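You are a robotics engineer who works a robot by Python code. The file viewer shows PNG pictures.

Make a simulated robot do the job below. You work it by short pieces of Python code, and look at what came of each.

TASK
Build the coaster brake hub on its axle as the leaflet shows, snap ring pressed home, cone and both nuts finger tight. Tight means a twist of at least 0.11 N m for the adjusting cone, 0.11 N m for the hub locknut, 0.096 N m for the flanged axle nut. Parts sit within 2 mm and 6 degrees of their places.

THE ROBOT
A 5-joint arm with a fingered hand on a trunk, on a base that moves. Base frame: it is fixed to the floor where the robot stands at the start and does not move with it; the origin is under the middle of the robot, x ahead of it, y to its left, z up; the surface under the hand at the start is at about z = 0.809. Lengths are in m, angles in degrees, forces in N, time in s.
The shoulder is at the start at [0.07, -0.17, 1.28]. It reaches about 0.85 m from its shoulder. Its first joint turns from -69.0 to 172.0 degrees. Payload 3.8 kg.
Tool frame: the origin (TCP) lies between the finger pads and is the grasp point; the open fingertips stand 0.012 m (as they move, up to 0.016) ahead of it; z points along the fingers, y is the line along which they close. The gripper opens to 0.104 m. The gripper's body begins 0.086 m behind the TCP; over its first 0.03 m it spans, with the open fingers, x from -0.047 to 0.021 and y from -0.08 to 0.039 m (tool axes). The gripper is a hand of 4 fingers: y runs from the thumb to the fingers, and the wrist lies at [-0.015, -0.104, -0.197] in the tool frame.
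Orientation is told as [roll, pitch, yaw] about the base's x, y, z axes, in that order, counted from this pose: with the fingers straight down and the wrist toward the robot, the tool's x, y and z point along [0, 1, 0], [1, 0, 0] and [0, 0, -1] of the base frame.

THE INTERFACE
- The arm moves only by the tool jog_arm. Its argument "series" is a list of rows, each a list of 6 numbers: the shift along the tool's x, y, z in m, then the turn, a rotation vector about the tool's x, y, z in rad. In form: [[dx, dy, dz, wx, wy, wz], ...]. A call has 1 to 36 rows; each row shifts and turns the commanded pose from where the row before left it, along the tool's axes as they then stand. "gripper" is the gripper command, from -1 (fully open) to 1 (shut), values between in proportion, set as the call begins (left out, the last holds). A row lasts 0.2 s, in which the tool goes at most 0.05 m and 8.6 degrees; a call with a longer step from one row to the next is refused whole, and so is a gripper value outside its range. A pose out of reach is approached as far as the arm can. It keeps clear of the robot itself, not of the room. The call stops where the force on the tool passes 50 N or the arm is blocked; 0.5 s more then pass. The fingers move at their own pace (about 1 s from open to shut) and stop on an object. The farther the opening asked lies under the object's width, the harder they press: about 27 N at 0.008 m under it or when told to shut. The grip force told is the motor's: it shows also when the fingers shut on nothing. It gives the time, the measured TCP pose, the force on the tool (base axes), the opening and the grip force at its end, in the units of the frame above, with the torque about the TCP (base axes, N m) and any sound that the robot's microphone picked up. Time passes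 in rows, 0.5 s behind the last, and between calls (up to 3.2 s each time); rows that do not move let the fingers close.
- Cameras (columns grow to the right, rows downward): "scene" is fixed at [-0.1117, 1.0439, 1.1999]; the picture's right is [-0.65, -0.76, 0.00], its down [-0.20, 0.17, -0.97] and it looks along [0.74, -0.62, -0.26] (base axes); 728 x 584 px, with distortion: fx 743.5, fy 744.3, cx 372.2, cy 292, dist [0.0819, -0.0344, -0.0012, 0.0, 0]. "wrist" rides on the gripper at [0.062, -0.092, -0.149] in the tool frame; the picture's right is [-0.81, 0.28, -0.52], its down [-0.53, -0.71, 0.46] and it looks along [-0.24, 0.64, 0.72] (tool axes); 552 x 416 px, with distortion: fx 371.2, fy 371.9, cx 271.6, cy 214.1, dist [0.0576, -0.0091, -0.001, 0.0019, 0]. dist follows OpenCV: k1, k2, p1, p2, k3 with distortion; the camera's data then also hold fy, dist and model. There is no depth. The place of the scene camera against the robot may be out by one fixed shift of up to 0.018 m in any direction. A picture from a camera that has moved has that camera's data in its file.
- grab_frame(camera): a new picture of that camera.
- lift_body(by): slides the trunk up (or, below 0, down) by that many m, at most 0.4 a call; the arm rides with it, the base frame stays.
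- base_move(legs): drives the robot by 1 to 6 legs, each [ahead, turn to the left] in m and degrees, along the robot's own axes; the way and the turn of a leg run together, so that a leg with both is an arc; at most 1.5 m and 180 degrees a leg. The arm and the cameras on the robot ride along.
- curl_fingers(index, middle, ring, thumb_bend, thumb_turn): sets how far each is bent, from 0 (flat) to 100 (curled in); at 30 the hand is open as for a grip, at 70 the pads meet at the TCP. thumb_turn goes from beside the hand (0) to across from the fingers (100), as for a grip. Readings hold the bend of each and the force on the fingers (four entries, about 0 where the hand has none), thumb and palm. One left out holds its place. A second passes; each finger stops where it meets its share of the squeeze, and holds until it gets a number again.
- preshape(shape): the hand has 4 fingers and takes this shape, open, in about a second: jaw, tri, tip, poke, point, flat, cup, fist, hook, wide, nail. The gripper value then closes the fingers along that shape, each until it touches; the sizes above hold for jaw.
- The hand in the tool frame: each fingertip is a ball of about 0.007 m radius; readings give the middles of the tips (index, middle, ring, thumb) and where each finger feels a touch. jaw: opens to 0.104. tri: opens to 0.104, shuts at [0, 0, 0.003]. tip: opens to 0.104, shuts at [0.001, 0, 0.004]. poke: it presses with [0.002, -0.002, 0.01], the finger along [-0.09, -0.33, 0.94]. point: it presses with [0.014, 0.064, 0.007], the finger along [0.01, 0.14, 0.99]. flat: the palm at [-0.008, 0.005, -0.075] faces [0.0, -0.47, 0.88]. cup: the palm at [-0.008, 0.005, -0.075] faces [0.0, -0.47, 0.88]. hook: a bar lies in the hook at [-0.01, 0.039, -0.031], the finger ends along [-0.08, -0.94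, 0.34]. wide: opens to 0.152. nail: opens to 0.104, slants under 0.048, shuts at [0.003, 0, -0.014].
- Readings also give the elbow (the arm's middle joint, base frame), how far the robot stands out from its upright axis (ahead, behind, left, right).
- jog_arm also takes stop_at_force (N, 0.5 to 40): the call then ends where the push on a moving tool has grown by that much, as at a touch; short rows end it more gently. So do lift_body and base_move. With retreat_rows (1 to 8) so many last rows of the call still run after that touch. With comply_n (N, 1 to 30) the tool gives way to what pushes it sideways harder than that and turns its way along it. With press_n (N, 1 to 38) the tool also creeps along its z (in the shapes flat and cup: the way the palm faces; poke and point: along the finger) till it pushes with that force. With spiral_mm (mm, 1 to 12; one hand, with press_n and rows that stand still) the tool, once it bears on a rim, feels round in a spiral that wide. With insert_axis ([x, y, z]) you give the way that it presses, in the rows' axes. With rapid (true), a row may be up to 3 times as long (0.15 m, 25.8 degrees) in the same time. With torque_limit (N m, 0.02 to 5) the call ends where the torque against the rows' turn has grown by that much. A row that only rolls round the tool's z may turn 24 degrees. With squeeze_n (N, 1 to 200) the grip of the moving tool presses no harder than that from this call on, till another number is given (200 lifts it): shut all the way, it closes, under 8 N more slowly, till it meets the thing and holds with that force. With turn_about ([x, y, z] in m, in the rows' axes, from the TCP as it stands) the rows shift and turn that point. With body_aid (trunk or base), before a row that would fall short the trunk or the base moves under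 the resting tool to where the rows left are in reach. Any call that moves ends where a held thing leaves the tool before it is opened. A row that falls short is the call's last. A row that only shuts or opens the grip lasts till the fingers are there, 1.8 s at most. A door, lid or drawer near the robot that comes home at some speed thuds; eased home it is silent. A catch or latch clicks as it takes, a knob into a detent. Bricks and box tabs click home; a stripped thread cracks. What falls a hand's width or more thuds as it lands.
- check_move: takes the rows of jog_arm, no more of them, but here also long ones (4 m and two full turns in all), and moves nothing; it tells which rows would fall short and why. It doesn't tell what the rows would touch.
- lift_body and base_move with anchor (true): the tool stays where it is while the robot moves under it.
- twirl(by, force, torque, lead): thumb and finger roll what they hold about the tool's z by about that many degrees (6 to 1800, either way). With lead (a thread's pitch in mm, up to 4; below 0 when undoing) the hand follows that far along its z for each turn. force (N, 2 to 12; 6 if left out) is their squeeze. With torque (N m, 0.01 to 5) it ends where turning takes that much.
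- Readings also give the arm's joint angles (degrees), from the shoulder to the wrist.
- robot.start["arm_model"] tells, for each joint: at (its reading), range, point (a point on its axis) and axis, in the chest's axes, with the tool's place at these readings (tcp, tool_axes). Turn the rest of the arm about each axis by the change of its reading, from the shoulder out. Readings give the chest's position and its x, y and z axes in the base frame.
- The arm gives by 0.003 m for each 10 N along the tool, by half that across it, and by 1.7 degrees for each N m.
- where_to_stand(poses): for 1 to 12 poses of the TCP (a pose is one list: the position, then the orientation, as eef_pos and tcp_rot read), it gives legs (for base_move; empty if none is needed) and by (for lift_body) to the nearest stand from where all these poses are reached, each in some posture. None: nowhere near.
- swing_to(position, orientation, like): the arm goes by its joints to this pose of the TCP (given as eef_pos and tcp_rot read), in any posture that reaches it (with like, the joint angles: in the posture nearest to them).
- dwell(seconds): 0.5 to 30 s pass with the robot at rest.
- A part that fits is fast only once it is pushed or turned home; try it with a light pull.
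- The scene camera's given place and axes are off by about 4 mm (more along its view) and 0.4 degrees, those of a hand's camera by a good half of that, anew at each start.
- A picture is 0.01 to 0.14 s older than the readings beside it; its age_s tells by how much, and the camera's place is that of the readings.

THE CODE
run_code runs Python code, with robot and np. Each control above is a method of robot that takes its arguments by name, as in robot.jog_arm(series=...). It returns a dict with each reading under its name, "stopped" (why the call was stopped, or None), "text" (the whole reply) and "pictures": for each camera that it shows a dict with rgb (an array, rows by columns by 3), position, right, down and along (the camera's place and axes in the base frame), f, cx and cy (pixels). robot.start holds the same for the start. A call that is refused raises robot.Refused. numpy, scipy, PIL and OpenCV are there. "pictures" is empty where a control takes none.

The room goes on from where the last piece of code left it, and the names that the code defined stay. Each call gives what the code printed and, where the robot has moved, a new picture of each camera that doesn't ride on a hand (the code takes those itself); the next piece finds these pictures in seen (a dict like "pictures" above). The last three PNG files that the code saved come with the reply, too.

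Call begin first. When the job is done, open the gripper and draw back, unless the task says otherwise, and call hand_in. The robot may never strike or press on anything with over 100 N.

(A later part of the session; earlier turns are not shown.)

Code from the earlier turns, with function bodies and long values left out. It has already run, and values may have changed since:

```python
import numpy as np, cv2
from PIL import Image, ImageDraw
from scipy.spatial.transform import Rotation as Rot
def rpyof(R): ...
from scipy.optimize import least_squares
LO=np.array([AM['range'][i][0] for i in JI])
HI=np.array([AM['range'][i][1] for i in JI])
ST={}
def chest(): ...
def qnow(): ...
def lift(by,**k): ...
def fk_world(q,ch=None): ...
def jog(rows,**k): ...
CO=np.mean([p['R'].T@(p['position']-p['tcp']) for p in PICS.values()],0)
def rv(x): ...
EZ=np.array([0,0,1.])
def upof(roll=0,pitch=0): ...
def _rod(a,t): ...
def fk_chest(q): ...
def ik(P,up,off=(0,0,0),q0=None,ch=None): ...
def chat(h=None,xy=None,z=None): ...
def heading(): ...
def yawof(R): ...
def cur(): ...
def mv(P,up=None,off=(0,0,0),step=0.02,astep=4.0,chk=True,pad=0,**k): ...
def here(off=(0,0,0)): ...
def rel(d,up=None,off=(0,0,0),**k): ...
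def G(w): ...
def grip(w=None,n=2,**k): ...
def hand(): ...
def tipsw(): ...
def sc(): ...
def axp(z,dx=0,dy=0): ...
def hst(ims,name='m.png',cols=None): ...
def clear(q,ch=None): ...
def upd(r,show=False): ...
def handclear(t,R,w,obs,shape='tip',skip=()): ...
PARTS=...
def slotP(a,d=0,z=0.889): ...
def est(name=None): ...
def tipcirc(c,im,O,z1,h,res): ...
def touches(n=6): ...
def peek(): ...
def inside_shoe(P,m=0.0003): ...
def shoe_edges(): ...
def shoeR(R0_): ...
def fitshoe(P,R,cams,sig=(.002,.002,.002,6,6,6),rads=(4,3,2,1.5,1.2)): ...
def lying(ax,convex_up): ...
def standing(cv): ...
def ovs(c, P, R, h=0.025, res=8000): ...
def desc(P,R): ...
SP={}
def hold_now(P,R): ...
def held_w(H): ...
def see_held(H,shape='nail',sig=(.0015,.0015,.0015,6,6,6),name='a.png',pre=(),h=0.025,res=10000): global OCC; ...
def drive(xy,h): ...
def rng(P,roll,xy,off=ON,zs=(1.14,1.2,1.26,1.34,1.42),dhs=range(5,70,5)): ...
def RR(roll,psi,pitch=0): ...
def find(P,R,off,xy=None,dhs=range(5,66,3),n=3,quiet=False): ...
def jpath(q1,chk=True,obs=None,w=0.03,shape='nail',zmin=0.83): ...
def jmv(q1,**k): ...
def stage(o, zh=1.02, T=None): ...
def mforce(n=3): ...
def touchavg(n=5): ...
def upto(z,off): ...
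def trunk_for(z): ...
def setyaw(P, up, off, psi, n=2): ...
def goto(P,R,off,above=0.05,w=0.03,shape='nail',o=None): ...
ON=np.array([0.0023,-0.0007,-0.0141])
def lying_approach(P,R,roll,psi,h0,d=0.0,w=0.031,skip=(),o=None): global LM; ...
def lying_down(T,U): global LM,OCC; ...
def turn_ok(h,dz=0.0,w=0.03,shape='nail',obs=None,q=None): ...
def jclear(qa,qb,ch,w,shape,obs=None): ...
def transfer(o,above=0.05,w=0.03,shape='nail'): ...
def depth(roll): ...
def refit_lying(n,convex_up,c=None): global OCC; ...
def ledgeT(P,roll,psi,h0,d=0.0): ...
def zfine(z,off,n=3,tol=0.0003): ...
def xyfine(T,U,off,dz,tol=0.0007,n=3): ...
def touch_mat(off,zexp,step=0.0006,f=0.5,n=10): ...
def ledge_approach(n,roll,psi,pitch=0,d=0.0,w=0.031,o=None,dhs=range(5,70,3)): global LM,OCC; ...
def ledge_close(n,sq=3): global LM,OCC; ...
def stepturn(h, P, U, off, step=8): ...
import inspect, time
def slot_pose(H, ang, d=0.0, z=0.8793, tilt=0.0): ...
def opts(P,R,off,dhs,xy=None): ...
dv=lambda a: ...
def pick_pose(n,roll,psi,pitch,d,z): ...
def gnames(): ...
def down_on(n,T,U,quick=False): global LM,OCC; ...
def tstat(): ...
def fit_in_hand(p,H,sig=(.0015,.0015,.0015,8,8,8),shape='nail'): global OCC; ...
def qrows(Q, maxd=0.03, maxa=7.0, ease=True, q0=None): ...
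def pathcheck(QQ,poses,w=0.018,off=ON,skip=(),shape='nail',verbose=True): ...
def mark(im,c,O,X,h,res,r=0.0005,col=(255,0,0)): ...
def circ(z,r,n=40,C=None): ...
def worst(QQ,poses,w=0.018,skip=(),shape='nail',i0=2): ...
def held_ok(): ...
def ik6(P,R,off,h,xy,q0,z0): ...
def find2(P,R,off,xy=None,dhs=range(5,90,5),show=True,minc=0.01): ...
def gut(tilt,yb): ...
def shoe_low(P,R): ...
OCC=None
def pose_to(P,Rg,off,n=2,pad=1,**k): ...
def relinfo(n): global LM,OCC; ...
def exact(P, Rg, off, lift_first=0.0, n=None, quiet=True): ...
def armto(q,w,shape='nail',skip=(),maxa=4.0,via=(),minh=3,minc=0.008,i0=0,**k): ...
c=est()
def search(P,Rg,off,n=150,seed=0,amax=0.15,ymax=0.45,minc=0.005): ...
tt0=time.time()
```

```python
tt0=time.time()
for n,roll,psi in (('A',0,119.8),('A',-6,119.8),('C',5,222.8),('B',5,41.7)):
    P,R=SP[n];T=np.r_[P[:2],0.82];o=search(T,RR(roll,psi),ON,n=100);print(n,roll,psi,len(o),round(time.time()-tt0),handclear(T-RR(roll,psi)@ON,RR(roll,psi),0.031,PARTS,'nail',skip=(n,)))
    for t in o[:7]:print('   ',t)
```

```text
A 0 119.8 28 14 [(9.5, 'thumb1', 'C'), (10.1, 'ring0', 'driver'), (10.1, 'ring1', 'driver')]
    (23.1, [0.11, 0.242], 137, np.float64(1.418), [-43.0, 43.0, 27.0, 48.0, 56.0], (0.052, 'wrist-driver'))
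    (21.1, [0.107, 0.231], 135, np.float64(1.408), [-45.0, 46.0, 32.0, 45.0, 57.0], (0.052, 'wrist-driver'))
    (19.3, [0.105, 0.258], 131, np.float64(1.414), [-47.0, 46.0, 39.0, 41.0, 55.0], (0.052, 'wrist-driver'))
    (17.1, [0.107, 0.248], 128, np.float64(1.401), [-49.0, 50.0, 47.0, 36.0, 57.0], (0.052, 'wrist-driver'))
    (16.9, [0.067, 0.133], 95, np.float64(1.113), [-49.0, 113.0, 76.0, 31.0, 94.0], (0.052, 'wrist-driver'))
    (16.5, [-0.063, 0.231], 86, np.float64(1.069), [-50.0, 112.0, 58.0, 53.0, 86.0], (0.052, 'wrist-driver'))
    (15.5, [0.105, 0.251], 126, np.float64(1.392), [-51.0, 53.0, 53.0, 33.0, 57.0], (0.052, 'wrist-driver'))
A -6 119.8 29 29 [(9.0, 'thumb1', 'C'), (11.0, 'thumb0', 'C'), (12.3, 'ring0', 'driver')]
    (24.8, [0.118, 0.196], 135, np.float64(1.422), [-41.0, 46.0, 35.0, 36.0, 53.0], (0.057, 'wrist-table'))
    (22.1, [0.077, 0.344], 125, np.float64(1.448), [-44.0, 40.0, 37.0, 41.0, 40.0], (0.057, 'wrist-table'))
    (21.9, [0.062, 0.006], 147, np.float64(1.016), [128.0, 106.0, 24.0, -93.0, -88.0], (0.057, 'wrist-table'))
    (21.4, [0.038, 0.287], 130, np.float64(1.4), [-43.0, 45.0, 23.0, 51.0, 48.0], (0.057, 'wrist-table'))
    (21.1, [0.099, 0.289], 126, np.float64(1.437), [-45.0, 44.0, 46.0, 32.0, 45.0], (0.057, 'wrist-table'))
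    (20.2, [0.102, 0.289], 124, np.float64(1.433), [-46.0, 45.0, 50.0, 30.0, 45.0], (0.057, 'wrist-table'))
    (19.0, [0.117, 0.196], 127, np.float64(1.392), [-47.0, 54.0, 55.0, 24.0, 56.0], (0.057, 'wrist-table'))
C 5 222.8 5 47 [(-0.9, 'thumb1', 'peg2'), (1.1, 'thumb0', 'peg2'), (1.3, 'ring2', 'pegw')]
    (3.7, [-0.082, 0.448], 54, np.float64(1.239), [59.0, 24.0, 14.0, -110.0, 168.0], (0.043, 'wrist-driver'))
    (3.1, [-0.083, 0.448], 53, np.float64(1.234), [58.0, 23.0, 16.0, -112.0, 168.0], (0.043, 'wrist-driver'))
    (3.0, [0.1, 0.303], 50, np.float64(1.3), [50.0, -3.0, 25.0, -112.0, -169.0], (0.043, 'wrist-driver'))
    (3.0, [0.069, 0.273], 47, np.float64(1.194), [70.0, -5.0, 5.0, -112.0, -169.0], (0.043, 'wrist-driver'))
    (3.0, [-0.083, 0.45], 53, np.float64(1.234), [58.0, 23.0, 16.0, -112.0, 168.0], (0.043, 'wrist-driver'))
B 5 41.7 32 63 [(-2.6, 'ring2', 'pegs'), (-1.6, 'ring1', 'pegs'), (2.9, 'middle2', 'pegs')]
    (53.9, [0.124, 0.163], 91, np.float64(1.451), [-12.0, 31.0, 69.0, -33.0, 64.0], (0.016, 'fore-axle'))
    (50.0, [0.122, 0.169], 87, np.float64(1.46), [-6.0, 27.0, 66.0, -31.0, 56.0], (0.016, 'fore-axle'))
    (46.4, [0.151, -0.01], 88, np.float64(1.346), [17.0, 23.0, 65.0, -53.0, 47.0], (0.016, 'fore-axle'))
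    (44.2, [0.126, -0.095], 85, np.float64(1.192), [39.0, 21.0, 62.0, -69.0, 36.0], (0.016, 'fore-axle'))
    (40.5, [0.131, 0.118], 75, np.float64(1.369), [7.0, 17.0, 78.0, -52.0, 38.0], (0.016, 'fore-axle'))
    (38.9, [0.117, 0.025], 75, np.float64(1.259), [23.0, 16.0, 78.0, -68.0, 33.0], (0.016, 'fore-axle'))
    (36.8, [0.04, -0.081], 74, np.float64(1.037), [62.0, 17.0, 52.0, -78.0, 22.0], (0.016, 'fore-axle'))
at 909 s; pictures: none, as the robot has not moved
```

```python
def at_base(P,Rg,off,xy,n=40,seed=0,minc=0.005,hr=(-60,170),k=5,zr=(80,146)):
    rg=np.random.default_rng(seed);out=[];P=np.array(P,float);off=np.array(off);xy=np.array(xy,float)
    lo=np.r_[LO+3,zr[0],hr[0]];hi=np.r_[HI-3,zr[1],hr[1]];lo[1]=-7
    def f(x):
        A=_rod(EZ,np.radians(x[6]));p,Q=fk_chest(x[:5]);E=(A@Q)@Rg.T;e=np.array([E[2,1]-E[1,2],E[0,2]-E[2,0],E[1,0]-E[0,1]])*0.5
        return np.r_[(np.r_[xy,x[5]/100]+A@(p+Q@off)-P)*10,e,0.2*(3-np.trace(E))]
    for i in range(n):
        x0=lo+(hi-lo)*rg.uniform(0.05,0.95,7);s=least_squares(f,x0,bounds=(lo,hi),max_nfev=50,xtol=1e-6)
        if np.linalg.norm(s.fun)<2e-3:
            x=s.x;ch=chat(x[6],xy,x[5]/100);cl=clear(x[:5],ch)
            if cl[0]>minc and not any(abs(t[1]-x[6])<1.5 and abs(t[2]-x[5]/100)<0.02 for t in out): out.append((round(float(np.minimum(x[:5]-LO,HI-x[:5]).min()),1),round(float(x[6]),1),round(float(x[5]/100),3),x[:5].round(1),cl))
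    out.sort(key=lambda t:-t[0])
    for t in out[:k]:print('   ',t[0],'h',t[1],'z',t[2],t[3].round().tolist(),t[4])
    return out
TA=np.r_[SP['A'][0][:2],0.8204]
for xy in ((-0.04,0.375),(-0.12,0.33),(-0.17,0.25)):
    print(xy,'pick');at_base(TA,RR(-3,119.8),ON,xy,k=3);print(' slot');at_base(slotP(279.8,0,0.886),RR(-76,9.8),ON,xy,minc=-0.01,k=3)
```

```text
(-0.04, 0.375) pick
    10.1 h 83.7 z 1.229 [-56.0, 94.0, 74.0, 34.0, 63.0] (0.055, 'wrist-driver')
    9.6 h 60.4 z 0.869 [-28.0, 137.0, 78.0, 59.0, 94.0] (0.055, 'fore-axle')
 slot
    27.2 h 104.1 z 1.408 [-32.0, 42.0, 51.0, -88.0, 63.0] (-0.001, 'cam-table')
    3.0 h 86.1 z 1.288 [-33.0, 57.0, 88.0, -112.0, 52.0] (-0.001, 'cam-table')
(-0.12, 0.33) pick
    19.6 h 71.1 z 0.902 [-41.0, 127.0, 50.0, 72.0, 89.0] (0.055, 'wrist-driver')
    18.6 h 75.1 z 1.025 [-47.0, 117.0, 56.0, 60.0, 81.0] (0.055, 'wrist-driver')
    12.2 h 111.9 z 1.19 [-54.0, 71.0, 16.0, 76.0, 63.0] (0.055, 'wrist-driver')
 slot
    21.4 h 93.6 z 1.307 [-23.0, 56.0, 59.0, -94.0, 47.0] (-0.001, 'cam-table')
    6.0 h 82.4 z 1.201 [-18.0, 66.0, 81.0, -109.0, 36.0] (-0.001, 'cam-table')
    3.2 h 80.4 z 1.174 [-16.0, 68.0, 85.0, -112.0, 33.0] (-0.001, 'cam-table')
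(-0.17, 0.25) pick
 slot
    16.1 h 91.7 z 1.18 [-9.0, 67.0, 59.0, -99.0, 30.0] (-0.001, 'cam-table')
    3.1 h 84.7 z 1.022 [3.0, 78.0, 75.0, -112.0, 13.0] (-0.001, 'cam-table')
at 909 s; pictures: none, as the robot has not moved
```

```python
def along(P,Rg,off,hs,q0,z0,xy=None):
    xy=chest()[0][:2] if xy is None else xy;out={}
    for h in hs:
        q,z,e=ik6(P,Rg,np.array(off),h,xy,q0,z0)
        if e<2e-3:
            q0,z0=q,z;ch=chat(h,xy,z);q2,e2,R2=ik(np.array(P)+[0,0,0.005],Rg.T@EZ,off,q,ch);out[h]=(q,z)
            print('  h',h,'z',round(z,3),q.round(),'sens',round(2*((yawof(R2)-yawof(Rg)+180)%360-180),1) if e2<2e-3 else None,clear(q,ch))
    return out
for roll in (0,-4):
    print(roll);oa=along(TA,RR(roll,119.8),ON,range(84,120,4),(-56,94,74,34,63),1.23)
print('slot');ob=along(slotP(279.8,0,0.886),RR(-76,9.8),ON,range(92,116,3),(-32,50,70,-100,55),1.35)
```

```text
0
  h 84 z 1.223 [-57.  95.  72.  39.  66.] sens 6.4 (0.052, 'wrist-driver')
  h 88 z 1.244 [-57.  90.  69.  40.  63.] sens 6.2 (0.052, 'wrist-driver')
  h 92 z 1.261 [-58.  84.  65.  41.  61.] sens 5.8 (0.052, 'wrist-driver')
  h 96 z 1.277 [-58.  79.  61.  43.  59.] sens 5.4 (0.052, 'wrist-driver')
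  h 100 z 1.29 [-58.  74.  56.  46.  58.] sens 4.9 (0.052, 'wrist-driver')
  h 104 z 1.301 [-58.  70.  51.  49.  57.] sens 4.5 (0.052, 'wrist-driver')
  h 108 z 1.31 [-57.  65.  46.  52.  55.] sens 4.2 (0.052, 'wrist-driver')
  h 112 z 1.316 [-56.  61.  39.  56.  54.] sens 3.9 (0.052, 'wrist-driver')
  h 116 z 1.319 [-55.  57.  32.  61.  54.] sens 3.7 (0.052, 'wrist-driver')
-4
  h 84 z 1.234 [-56.  93.  75.  33.  62.] sens 6.9 (0.056, 'wrist-driver')
  h 88 z 1.255 [-56.  88.  71.  35.  59.] sens 6.5 (0.056, 'wrist-driver')
  h 92 z 1.274 [-57.  82.  67.  36.  57.] sens 6.0 (0.056, 'wrist-driver')
  h 96 z 1.29 [-57.  77.  63.  38.  55.] sens 5.5 (0.056, 'wrist-driver')
  h 100 z 1.304 [-57.  72.  58.  41.  54.] sens 5.0 (0.056, 'wrist-driver')
  h 104 z 1.317 [-56.  67.  53.  44.  52.] sens 4.6 (0.056, 'wrist-driver')
  h 108 z 1.327 [-55.  63.  47.  48.  51.] sens 4.2 (0.056, 'wrist-driver')
  h 112 z 1.334 [-54.  59.  40.  52.  50.] sens 3.9 (0.056, 'wrist-driver')
  h 116 z 1.338 [-52.  55.  32.  57.  49.] sens 3.7 (0.056, 'wrist-driver')
slot
  h 92 z 1.334 [ -34.   52.   77. -104.   57.] sens 5.0 (-0.001, 'cam-table')
  h 95 z 1.355 [ -34.   50.   71. -101.   59.] sens 4.3 (-0.001, 'cam-table')
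  h 98 z 1.374 [-34.  47.  65. -97.  60.] sens 3.9 (-0.001, 'cam-table')
  h 101 z 1.392 [-33.  45.  59. -92.  62.] sens 3.7 (-0.001, 'cam-table')
  h 104 z 1.408 [-32.  42.  51. -88.  63.] sens 3.7 (-0.001, 'cam-table')
  h 107 z 1.422 [-30.  40.  43. -83.  64.] sens 4.0 (-0.001, 'cam-table')
  h 110 z 1.433 [-27.  39.  34. -77.  64.] sens 5.0 (-0.001, 'cam-table')
  h 113 z 1.44 [-24.  37.  24. -71.  65.] sens 7.8 (-0.001, 'cam-table')
at 909 s; pictures: none, as the robot has not moved
```

```python
grip(0.016);lift(1.486-chest()[0][2])
Rs=RR(-76,9.8);Us=upof(-76,0)
def nail_goal(ang,Rg,d=0.0,z=0.8845):
    # ON point for the nail contact line standing d outside its seat
    return axp(z,0,0)+dv(ang)*(0.0089+d)+Rg@(ON-np.array([0.002,-0.0012,-0.0075]))
Gs=nail_goal(279.8,Rs,0.0015);qs,zs,e=ik6(Gs,Rs,ON,heading(),chest()[0][:2],(-33,46,61,-94,61),1.386);print(Gs,qs,zs,e)
ch=chat(None,None,zs);p,Rr=fk_world(qs,ch);print('cam',p+Rr@CO,handclear(p,Rr,0.016,PARTS,'nail'))
qh,e,Rh=ik(Gs+[0,0,0.125],Us,ON,qs);print(qh,e,yawof(Rh))
rows,QQ,poses=qrows([qh],maxa=5);print(len(rows));pathcheck(QQ,poses)
```

```text
[0.5947 0.4158 0.8858] [-32.7793  45.7975  61.4362 -94.7005  60.6307] 1.383674046708467 6.472862307898345e-11
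cam [0.4793 0.5434 0.8604] [(-4.3, 'ring0', 'axle'), (-4.3, 'ring1', 'axle'), (-0.4, 'middle0', 'axle')]
[-42.8114  49.0353  74.1219 -96.0166  64.1735] 8.500002885360456e-08 17.706188170360207
25
[0.539 0.653 0.93 ] [-23.   1. 119.] (0.128, 'fore-axle') (79.0, 'index0', 'driver')
[0.555 0.642 0.921] [-25.   5. 112.] (0.128, 'fore-axle') (63.7, 'index0', 'driver')
[0.573 0.626 0.913] [-27.   9. 103.] (0.128, 'fore-axle') (50.5, 'index1', 'driver')
[0.589 0.608 0.909] [-30.  13.  94.] (0.13, 'fore-axle') (46.3, 'index1', 'driver')
[0.603 0.587 0.909] [-35.  16.  85.] (0.125, 'wrist-axle') (54.4, 'index2', 'driver')
[0.614 0.565 0.912] [-40.  18.  75.] (0.116, 'wrist-axle') (66.6, 'index2', 'driver')
[0.621 0.541 0.919] [-46.  18.  65.] (0.107, 'wrist-axle') (70.4, 'index1', 'pegs')
[0.625 0.516 0.929] [-52.  18.  55.] (0.1, 'wrist-axle') (57.8, 'thumb1', 'axle')
[0.626 0.492 0.943] [-58.  16.  45.] (0.094, 'wrist-axle') (37.2, 'thumb1', 'axle')
[0.622 0.468 0.959] [-63.  12.  36.] (0.091, 'wrist-axle') (18.0, 'thumb1', 'axle')
[0.614 0.446 0.978] [-69.   8.  28.] (0.091, 'wrist-axle') (10.1, 'thumb0', 'axle')
[0.602 0.425 0.999] [-74.   3.  21.] (0.095, 'wrist-axle') (22.3, 'thumb0', 'axle')
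[0.595 0.416 1.011] [-76.  -0.  18.] (0.099, 'wrist-axle') (34.3, 'thumb0', 'axle')
at 911 s; pictures: scene
```

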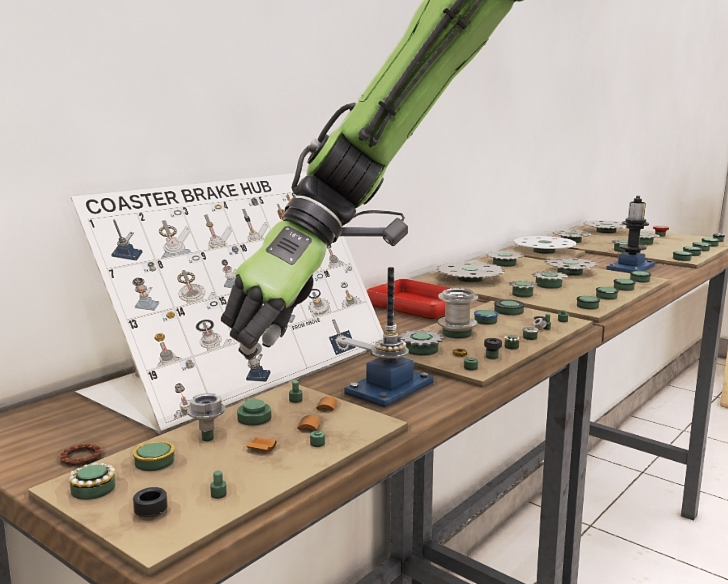

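```python
qv,e,_=ik([0.605,0.495,0.995],upof(-58,10),ON,q0=QQ[16]);print(qv,e)
armto(qh,0.016,via=[qv],minh=20,maxa=5);LM=None;c=est();print(c['n'],here(ON))
q1,e,_=ik(Gs+[0,0,1.486-zs],Us,ON,qs);armto(q1,0.016,minh=3);c=est();print(c['n'],here(ON)-Gs,rpyof(c['R']))
c=xyfine(Gs,Us,ON,0);lift(0.962-here(ON)[2],stop_at_force=1.5);c=est();s_=sc();print(c['n'],here(ON),ST['finger forces'])
def axview(c,s_,O,h=0.04,res=8000,extra=()):
    t,Rt=cur();tp=t+np.array(ST['fingertips'])@Rt.T;ims=[]
    for cc in (c,s_):
        im=Image.fromarray(ovs(cc,O,None,h,res));mark(im,cc,O,tp[[0,3]],h,res,0.007,(0,0,255))
        mark(im,cc,O,np.vstack([circ(0.9695,0.0044,24),circ(0.93,0.0044,24),circ(0.8925,0.007),circ(0.880,0.0095),circ(0.8665,0.0135)]+list(extra)),h,res,0.0001);ims.append(np.array(im))
    return ims
hst(axview(c,s_,axp(0.97)),'a.png')
```

```text
[-58.8655  60.7156  87.6387 -68.3901  69.9671] 8.500002939435204e-08
rows 26 ((0.099, 'wrist-axle'), (32.6, 'thumb0', 'axle')) zmin 0.908
29 [0.594  0.4161 1.0128]
rows 5 ((0.086, 'wrist-axle'), (12.5, 'thumb0', 'axle')) zmin 0.987
24 [-0.0005 -0.0003  0.1035] [-75.986   -0.0805   9.4562]
xy err [0.5 0.3] rpy [-76.   -0.1   9.5] n 23
13 [0.5947 0.4151 0.9622] [0.0, 0.1, 0.1, 0.0, 0.0, 0.0]
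at 921 s; pictures: scene, a.png
```

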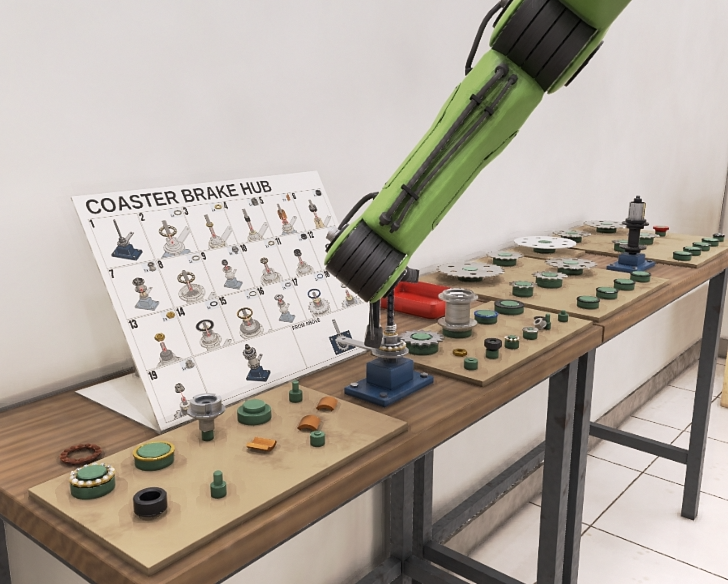

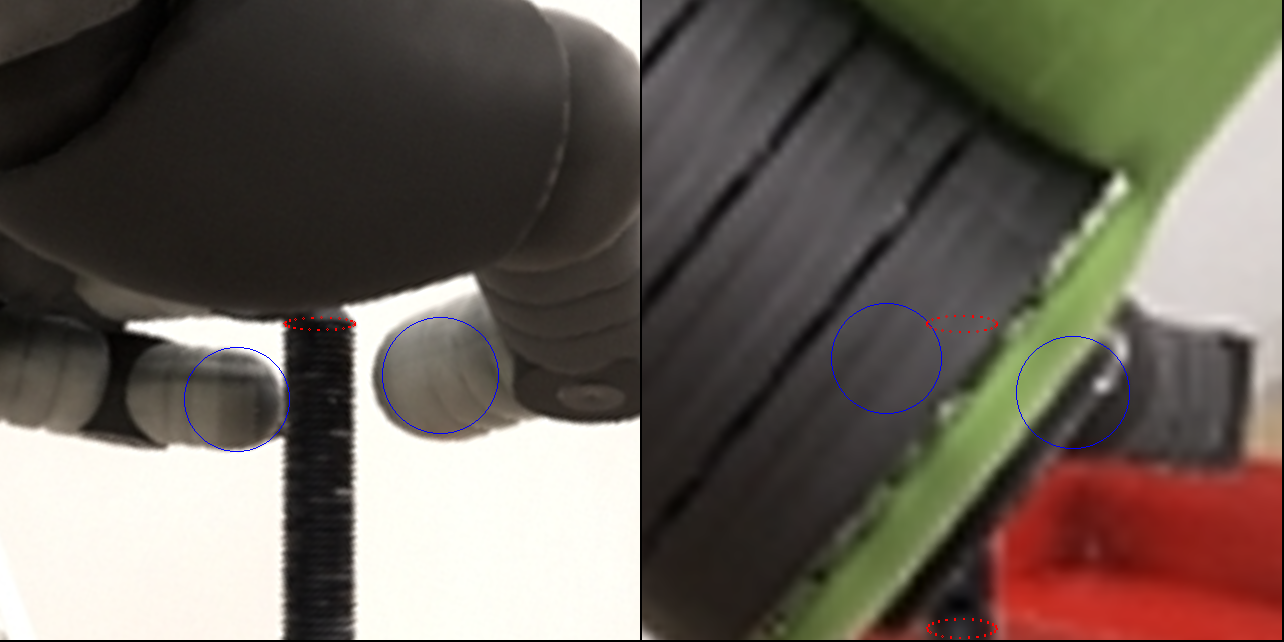

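```python
for z in (0.95,0.94,0.93,0.92,0.90,0.8865):
    r=lift(z-here(ON)[2],stop_at_force=1.5);c=est();print(z,c['n'],here(ON),ST['finger forces'],ST.get('touch'))
    if r['stopped'] or max(ST['finger forces'])>0.6: break
s_=sc();hst(axview(c,s_,axp(0.885)),'a.png')
```

```text
STOPPED: the force on the tool changed by as much as was asked; the commanded pose is now the measured one
0.95 40 [0.5943 0.4142 0.9601] [0.0, 1.9, 0.0, 0.0, 0.1, 0.0] [None, [-0.006, 0.0023, -0.0252], None, None]
at 922 s; pictures: scene, a.png
```

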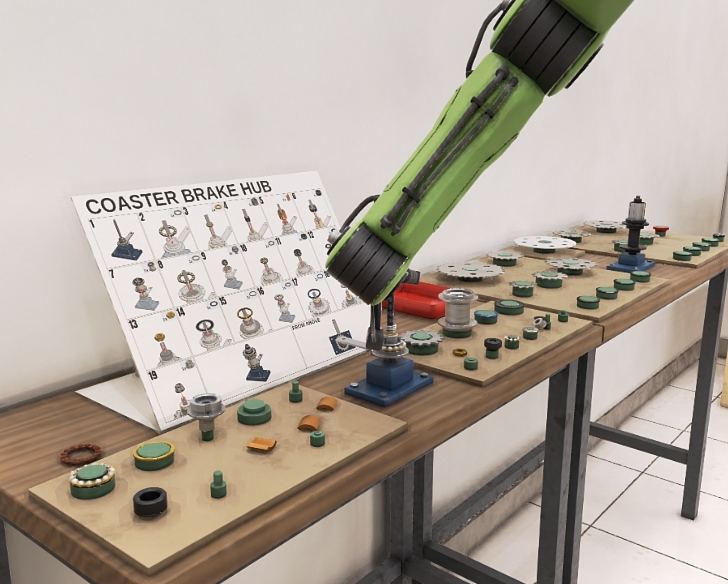

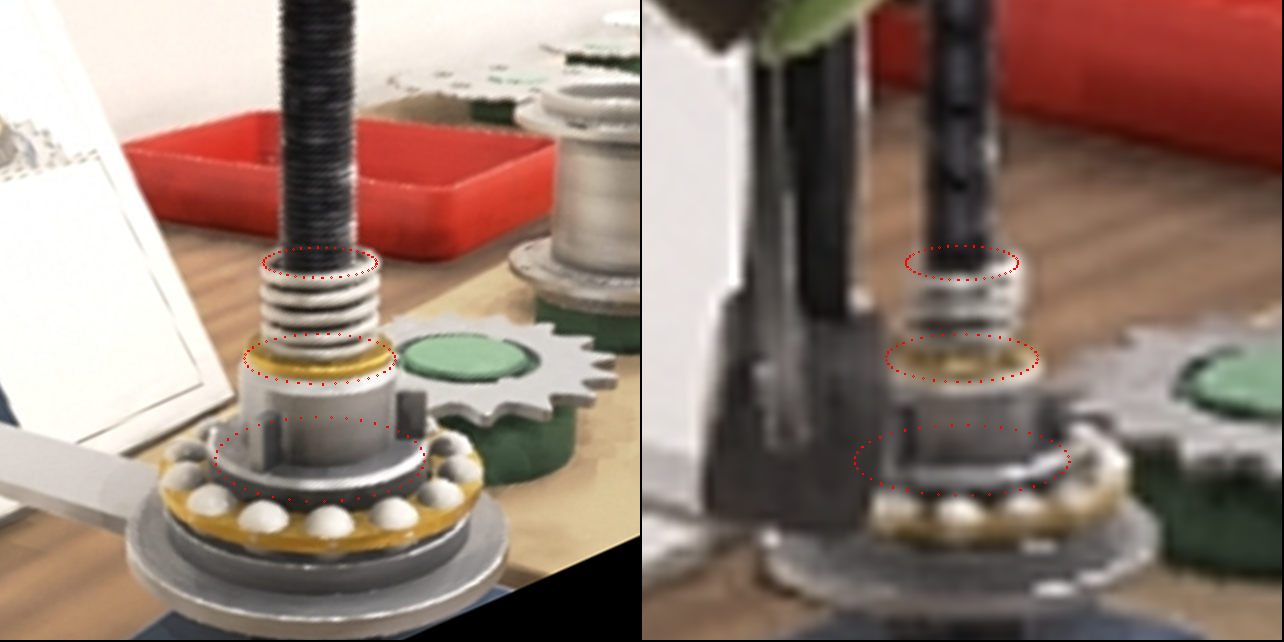

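```python
lift(0.003);c=est('k1');print(c['n'],c['position'])
O=axp(0.872);h,res=0.024,30000
im=Image.fromarray(ovs(c,O,None,h,res))
mark(im,c,O,circ(0.8665,0.0135,90),h,res,0.00005,(255,0,0));mark(im,c,O,circ(0.869,0.0135,90),h,res,0.00005,(0,0,255));mark(im,c,O,circ(0.869,0.0098,90),h,res,0.00005,(0,160,0));mark(im,c,O,circ(0.8785,0.0098,90),h,res,0.00005,(0,160,0))
for a in (99.8,219.8):
    mark(im,c,O,[axp(z)+dv(a)*0.0135 for z in np.arange(0.866,0.8781,0.001)],h,res,0.0001,(255,0,255))
im.crop((0,200,1440,1300)).save('a.png')
```

```text
7 [0.4821 0.5401 0.9412]
at 922 s; pictures: scene, a.png
```

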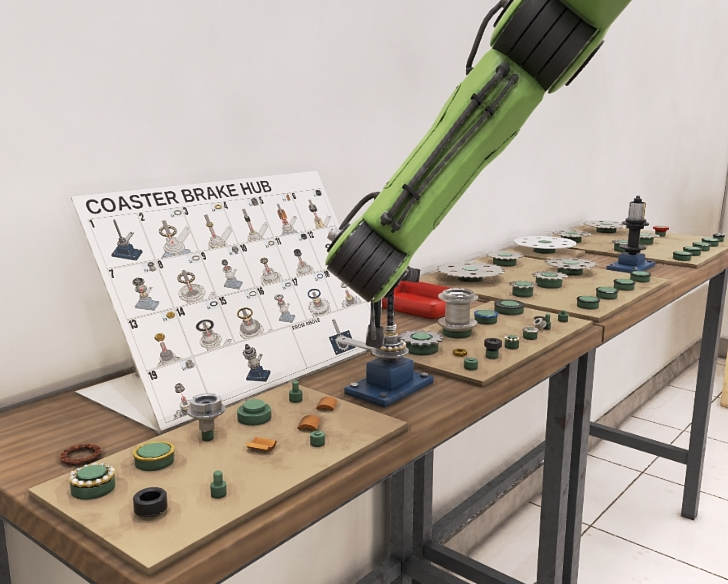

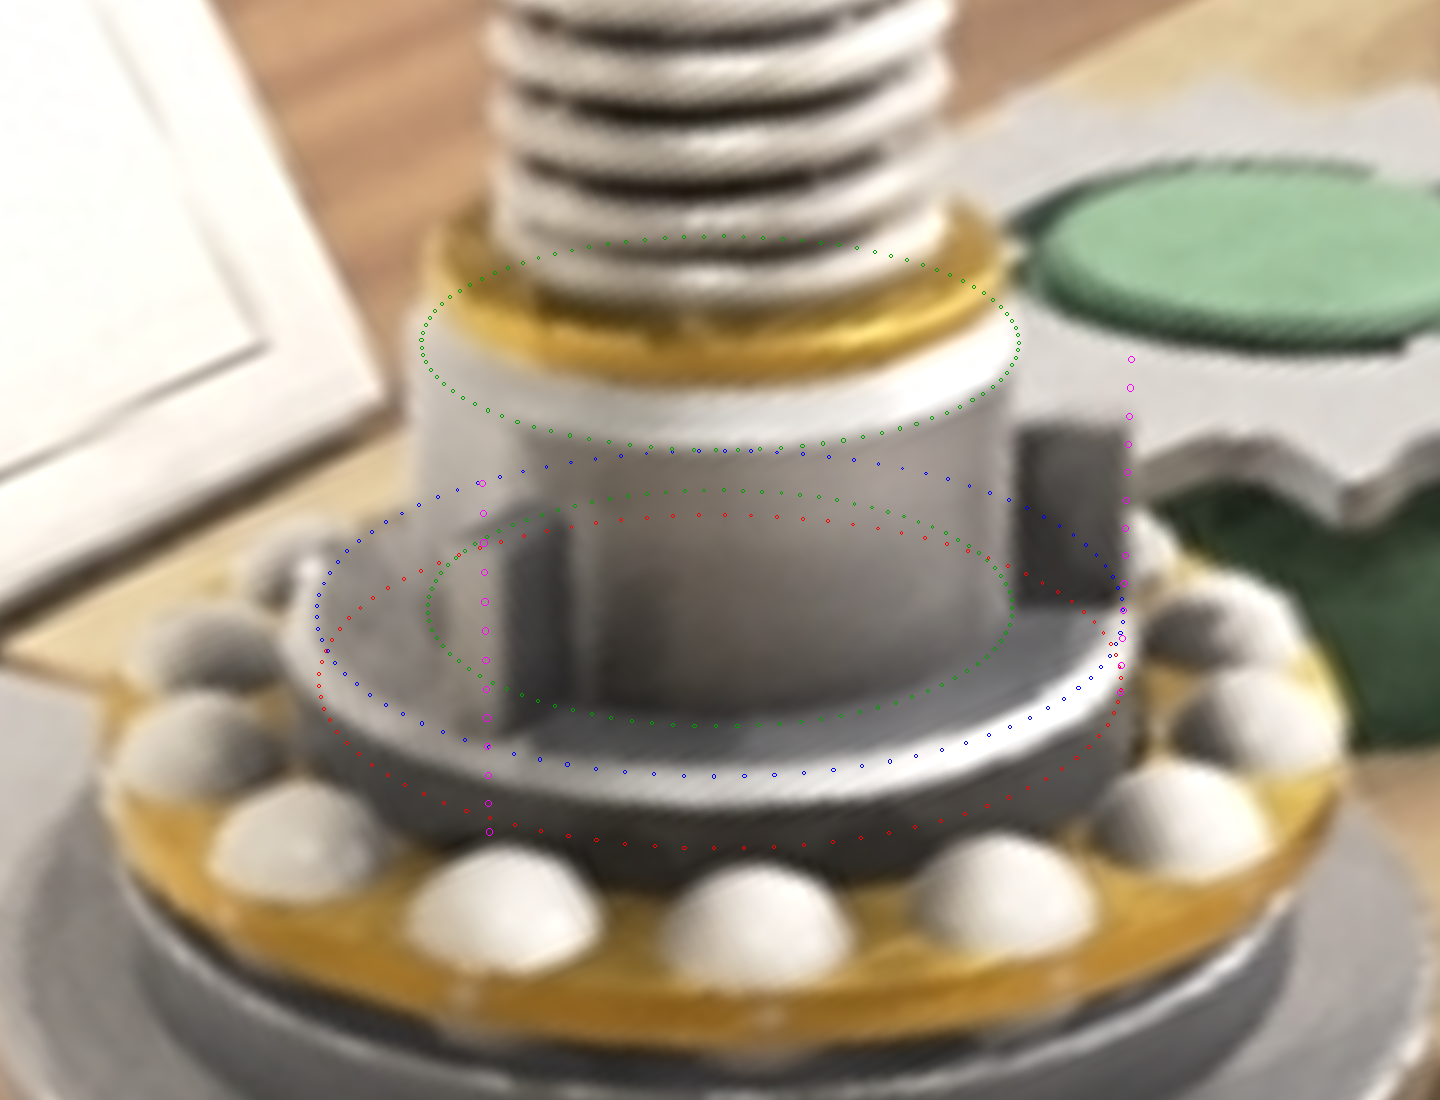

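```python
ZSH=0.8685
lift(0.004);upd(robot.curl_fingers(middle=98,ring=99));hand();LM=None;c=est()
Rs=RR(-80,9.8);Us=upof(-80,0);Gs=nail_goal(279.8,Rs,0.0003,0.886);print(Gs)
dz=here(ON)[2]-Gs[2];q,z,e=ik6(Gs,Rs,ON,heading(),chest()[0][:2],qnow(),1.38);print(q,z,e)
exact(Gs+[0,0,dz],Rs,ON,quiet=False);c=xyfine(Gs,Us,ON,0)
for z in (0.955,0.945,0.935,0.925,0.91):
    r=lift(z-here(ON)[2],stop_at_force=1.5);c=est();print(z,c['n'],here(ON),ST['finger forces'],ST.get('touch'))
    if r['stopped'] or max(ST['finger forces'])>0.6: break
```

```text
op 0.0162 g 0.1 ff [0.0, 0.1, 0.0, 0.1, 0.1, 0.1] bend [73.0, 98.0, 99.0, 50.0, 100.0] tips [[2.8, 15.4, -13.4], [-10.7, -9.0, -55.3], [-24.9, -11.3, -60.7], [2.5, -16.1, -15.2]] {}
[0.5944 0.4171 0.8869]
[-34.0515  47.1296  64.1109 -99.2525  58.2378] 1.363898777637297 1.7522928140394295e-14
Traceback (most recent call last):
  File "code161", line 6, in <module>
    exact(Gs+[0,0,dz],Rs,ON,quiet=False);c=xyfine(Gs,Us,ON,0)
    ~~~~~^^^^^^^^^^^^^^^^^^^^^^^^^^^^^^^
  File "code146", line 6, in exact
    assert ea<2e-3 and eb<2e-3,(ea,eb)
           ^^^^^^^^^^^^^^^^^^^
AssertionError: (np.float64(0.011319759626205923), np.float64(2.237866662578197e-15))
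at 924 s; pictures: scene
```

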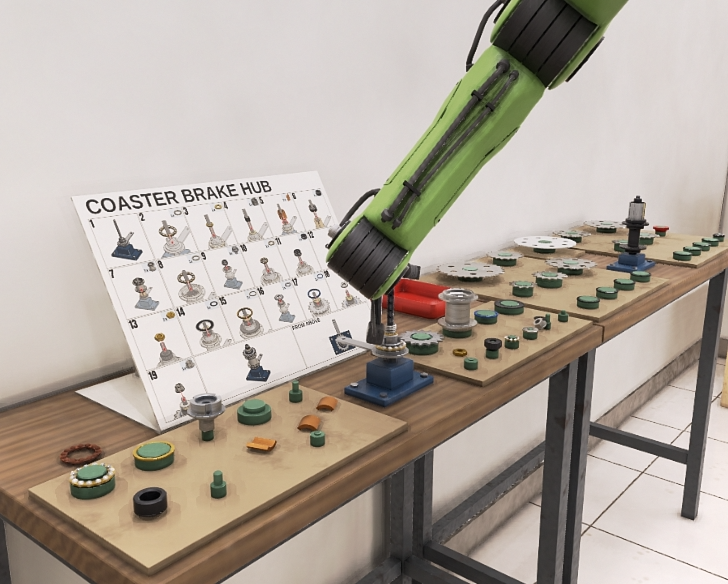

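```python
def ik6(P,R,off,h,xy,q0,z0,zhi=149.0):
    A=_rod(EZ,np.radians(h));P=np.array(P,float)
    def f(x):
        p,Q=fk_chest(x[:5]);E=(A@Q)@R.T;e=np.array([E[2,1]-E[1,2],E[0,2]-E[2,0],E[1,0]-E[0,1]])*0.5
        return np.r_[(np.r_[xy,x[5]/100]+A@(p+Q@off)-P)*10,e,0.2*(3-np.trace(E))]
    lo=np.r_[LO+1.5,85];hi=np.r_[HI-1.5,zhi];lo[1]=-7
    s=least_squares(f,np.clip(np.r_[q0,z0*100],lo+.1,hi-.1),bounds=(lo,hi),xtol=1e-6,ftol=1e-8,max_nfev=40)
    return s.x[:5],s.x[5]/100,np.linalg.norm(s.fun)
exact(Gs+[0,0,dz],Rs,ON,quiet=False);c=xyfine(Gs,Us,ON,0)
for z in (0.955,0.945,0.935,0.925,0.91):
    r=lift(z-here(ON)[2],stop_at_force=1.5);c=est();print(z,c['n'],here(ON),ST['finger forces'],ST.get('touch'))
    if r['stopped'] or max(ST['finger forces'])>0.6: break
```

```text
dz -0.0204 [-34.1  47.1  64.1 -99.3  58.2]
xy err [-0.6 -0. ] rpy [-80.   -0.3   8.3] n 1
0.955 4 [0.5952 0.4161 0.9558] [0.1, 0.0, 0.0, 0.1, 0.1, 0.0] None
0.945 21 [0.5947 0.4169 0.9447] [0.0, 0.1, 0.0, 0.0, 0.0, 0.1] None
0.935 0 [0.5958 0.4172 0.9341] [0.1, 0.0, 0.0, 0.1, 0.0, 0.0] None
0.925 0 [0.5947 0.4166 0.9248] [0.1, 0.0, 0.0, 0.1, 0.0, 0.1] None
0.91 0 [0.595  0.4168 0.9097] [0.0, 0.0, 0.0, 0.1, 0.1, 0.1] None
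at 934 s; pictures: scene
```

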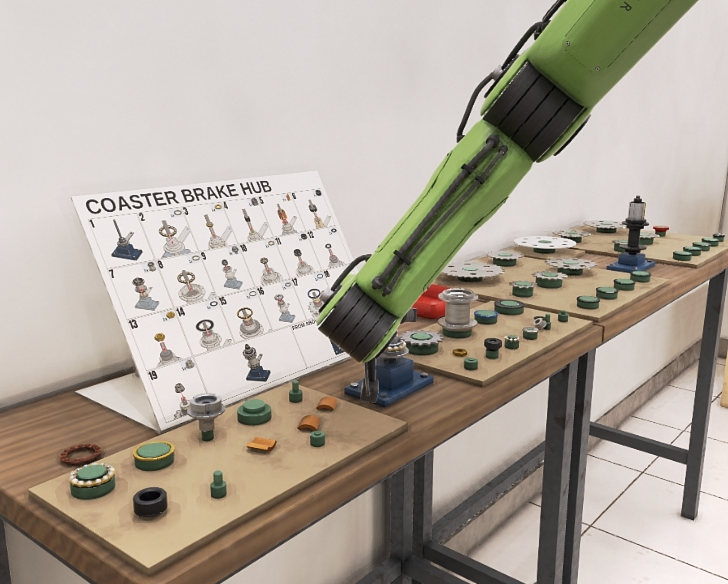

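```python
r=lift(Gs[2]-0.001-here(ON)[2],stop_at_force=1.5);c=est('k2');s_=sc();print(c['n'],here(ON),ST['finger forces'],ST['ft_force'],c['position'])
ims=axview(c,s_,axp(0.885));ims[1]=ovs(s_,np.array(c['position']),None,0.06,8000*2/3);hst(ims,'a.png')
for i in range(6):
    rel(dv(279.8)*0.001,Us,ON,pad=1);est();print(((here(ON)-Gs)@np.c_[dv(279.8),dv(9.8),EZ]*1e3).round(1),ST['finger forces'],ST.get('touch'))
    if max(ST['finger forces'])>0.4:break
mv(Gs,Us,ON,pad=1)
```

```text
0 [0.5945 0.4172 0.8868] [0.0, 0.1, 0.0, 0.1, 0.0, 0.0] [0.6, -0.2, 0.4] [0.4859 0.5435 0.8537]
Traceback (most recent call last):
  File "code163", line 5, in <module>
    rel(dv(279.8)*0.001,Us,ON,pad=1);est();print(((here(ON)-Gs)@np.c_[dv(279.8),dv(9.8),EZ]*1e3).round(1),ST['finger forces'],ST.get('touch'))
    ~~~^^^^^^^^^^^^^^^^^^^^^^^^^^^^^
  File "code53", line 5, in plan
    rows=_plan0(P,up,off,step,astep,chk);EST['goal']=(np.array(P,float),np.array(off,float),np.linalg.norm(np.array(P)-here(off)),EST.get('time')==ST['time']);return rows
Exception: clearance (-0.011, 'cam-table')
at 936 s; pictures: scene, a.png
```

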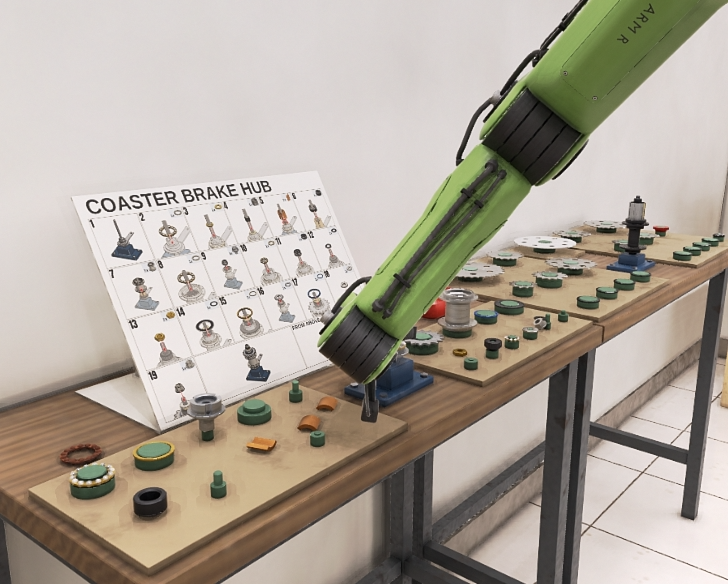

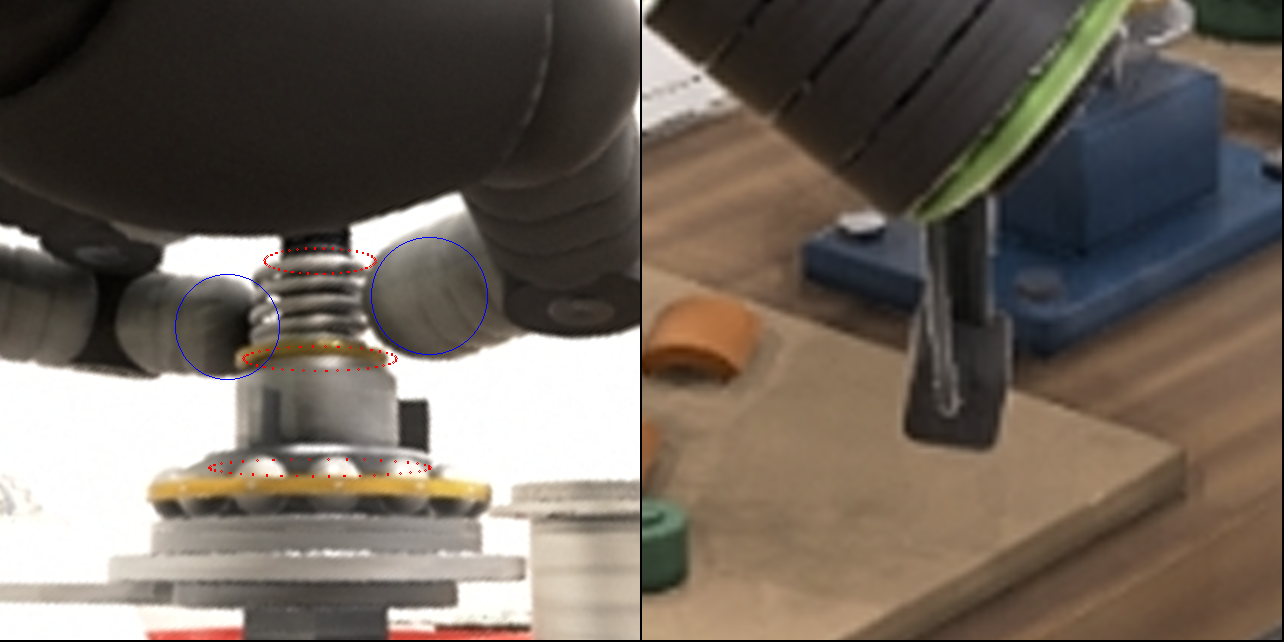

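```python
for i in range(6):
    rel(dv(279.8)*0.001,Us,ON,pad=1,chk=False);est();print(((here(ON)-Gs)@np.c_[dv(279.8),dv(9.8),EZ]*1e3).round(1),ST['finger forces'],ST.get('touch'))
    if max(ST['finger forces'])>0.4:break
mv(Gs,Us,ON,pad=1,chk=False);est();print(((here(ON)-Gs)@np.c_[dv(279.8),dv(9.8),EZ]*1e3).round(1),ST['finger forces'])
```

```text
[2.5 0.2 0.9] [0.0, 0.0, 0.0, 0.1, 0.0, 0.0] None
[ 2.4  0.2 -0.1] [0.0, 0.1, 0.1, 0.0, 0.0, 0.1] None
[ 3.   0.6 -0.4] [0.0, 0.1, 0.1, 0.1, 0.1, 0.1] None
[ 4.   0.4 -1.3] [0.1, 0.0, 0.1, 0.1, 0.0, 0.1] None
[ 4.3  0.9 -0.5] [0.1, 1.0, 0.0, 0.0, 0.0, 0.0] [None, [-0.0113, 0.0001, -0.0284], None, None]
[ 0.7 -0.6 -0.1] [0.1, 0.0, 0.0, 0.1, 0.1, 0.1]
at 939 s; pictures: scene
```

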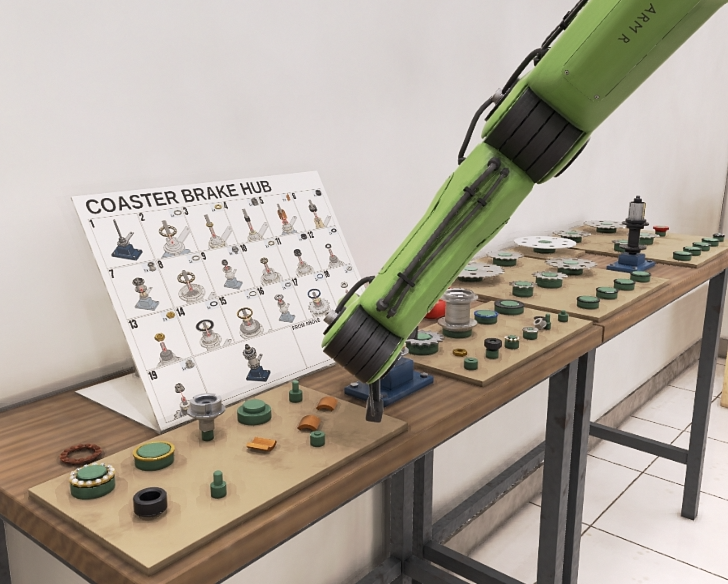

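```python
QS=qnow().copy();ZS=chest()[0][2]
lift(0.09,stop_at_force=3);lift(1.486-chest()[0][2]);print(here(ON))
P,R=SP['A'];TA=np.r_[P[:2],0.8204]+dv(29.8)*0.004;RA=RR(0,119.8,-2.5)
qp,zp,e=ik6(TA,RA,ON,heading(),chest()[0][:2],(-58,74,56,46,58),1.29);print(qp,zp,e)
qv,e,_=ik([0.60,0.50,1.02],upof(-58,10),ON,q0=(-58,60,87,-68,70));print(qv,e)
armto(qp,0.031,via=[qv],minh=15,maxa=5,gripper=G(0.031))
lift(zp+0.04-chest()[0][2]);LM=None;c=est();print(c['n'],here(ON),rpyof(c['R']))
hst(refit_lying('A',False,c),'a.png')
```

```text
[0.5944 0.416  1.0081]
[-56.0741  73.0384  54.2614  48.7756  57.08  ] 1.2860060617376583 5.011340274647105e-15
[-65.      65.8039  93.6877 -72.3509  75.2489] 0.03890173856188975
rows 29 ((0.095, 'wrist-axle'), (33.2, 'thumb0', 'axle')) zmin 0.948
0 [0.5408 0.6589 0.8612] [  0.0073  -2.6615 119.6649]
P [0.5392 0.6557 0.8142] convex az/el 105.3 -87.1 chord 120.4 2.8 axis 30.4 0.7
at 955 s; pictures: scene, a.png
```

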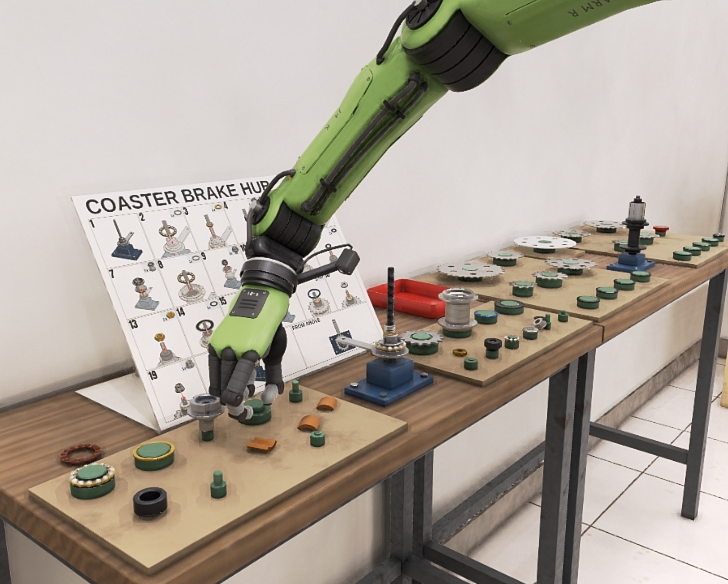

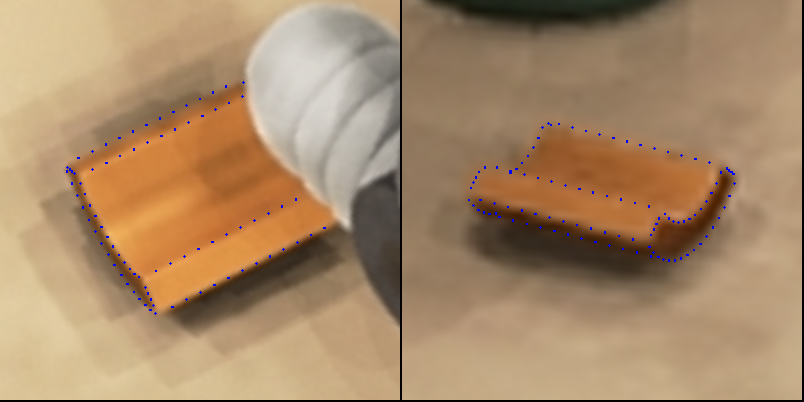

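```python
def settle_on(n,T,Rg,tol=0.0007):
    global LM,OCC
    P,R=SP[n];LM=(shoeR(R),np.r_[P,0,0,0],'nail');c=est();assert np.linalg.norm(here(ON)[:2]-T[:2])<0.007
    if here(ON)[2]>T[2]+0.016: lift(T[2]+0.013-here(ON)[2],stop_at_force=3)
    for k in range(3):
        c=est();e=T-here(ON);ea=np.degrees(Rot.from_matrix(cur()[1].T@Rg).magnitude())
        if np.abs(e[:2]).max()<tol and ea<1.8: break
        exact(np.r_[T[:2]-e[:2]*0.15,here(ON)[2]],Rg,ON)
    c=zfine(T[2]+0.002,ON);c=zfine(T[2],ON);LM=None;OCC=None;print(ST['finger forces'])
    return relinfo(n)
P,R=SP['A'];TA=np.r_[P[:2],0.8204]+dv(30.4)*0.004
H=settle_on('A',TA,RR(0,120,-2.5))
```

```text
[0.0, 0.0, 0.0, 0.1, 0.0, 0.0]
[0.543  0.6575 0.8209] [  0.   -2.6 120.1] in hand [ 6.5 -0.6 -7.4] chord [ 0.005  1.    -0.003] tips [[-7.2, 22.5, 4.6], [-8.2, -22.6, 2.8]]
at 964 s; pictures: scene
```

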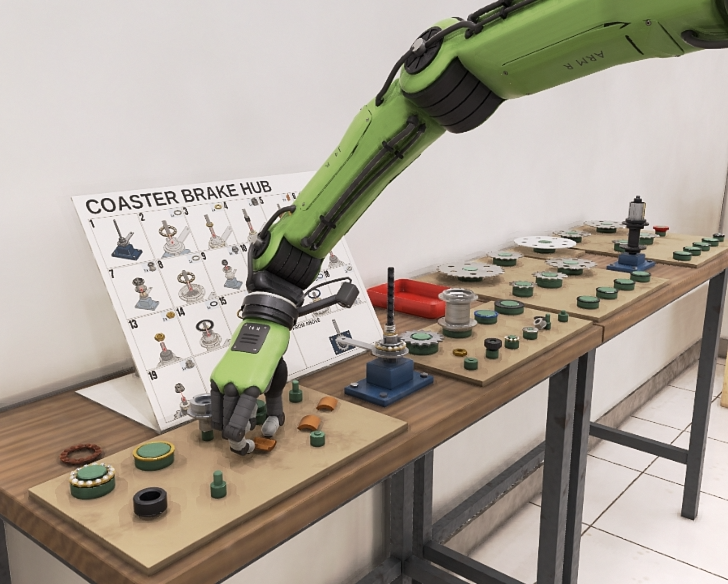

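```python
lift(-0.0012);H=relinfo('A')
grip(None,n=2,squeeze_n=5);print(tstat(),ST['mean force'])
lift(0.012);print(tstat())
for i in range(3):
    lift(0.006);lift(-0.006);jog([[0]*6]*6);print(tstat())
hand();H=see_held((H[0]+[0,-0.001,0],rv(np.radians([0,-8,0]))@H[1]),res=11000,sig=(.0015,.0015,.0015,6,6,6));print(H[1].round(3))
```

```text
[0.542  0.6569 0.8199] [ -0.1  -2.6 120.1] in hand [ 5.4 -0.6 -8.4] chord [ 0.005  1.    -0.003] tips [[-6.2, 22.5, 3.5], [-7.3, -22.6, 1.6]]
(0.017, 6.7, 6.6, [[1.7, 11.2, -7.5], [1.6, -11.6, -8.6]]) [-0.05, 0.05, 0.76]
(0.0163, 5.5, 6.3, [[0.0, 11.1, -7.3], [3.0, -11.7, -8.2]])
(0.0163, 5.5, 6.5, [[-0.7, 11.7, -8.2], [3.3, -11.7, -7.8]])
(0.0163, 5.5, 6.5, [[-0.4, 11.3, -8.2], [3.2, -11.4, -7.4]])
(0.0163, 5.7, 6.6, [[0.1, 11.1, -7.6], [2.3, -12.0, -7.3]])
op 0.0163 g 4.8 ff [5.7, 0.1, 0.0, 0.1, 6.6, 0.0] bend [73.0, 100.0, 100.0, 50.0, 100.0] tips [[1.8, 15.3, -13.6], [-8.4, -1.9, -57.4], [-25.1, -4.8, -64.4], [2.7, -16.9, -15.0]] {'touch': [[0.0001, 0.0111, -0.0076], None, None, [0.0023, -0.012, -0.0073]]}
P [0.5404 0.655  0.8265] convex az/el 22.1 -79.4 chord 117.8 -1.1 axis 28.0 10.6
in hand [ 5.3204 -2.5705 -9.2496] turned [ 3.9 -1.8  2.5]
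[[-0.18  -0.039 -0.983]
 [-0.071  0.997 -0.026]
 [ 0.981  0.065 -0.182]]
at 975 s; pictures: scene, a.png
```

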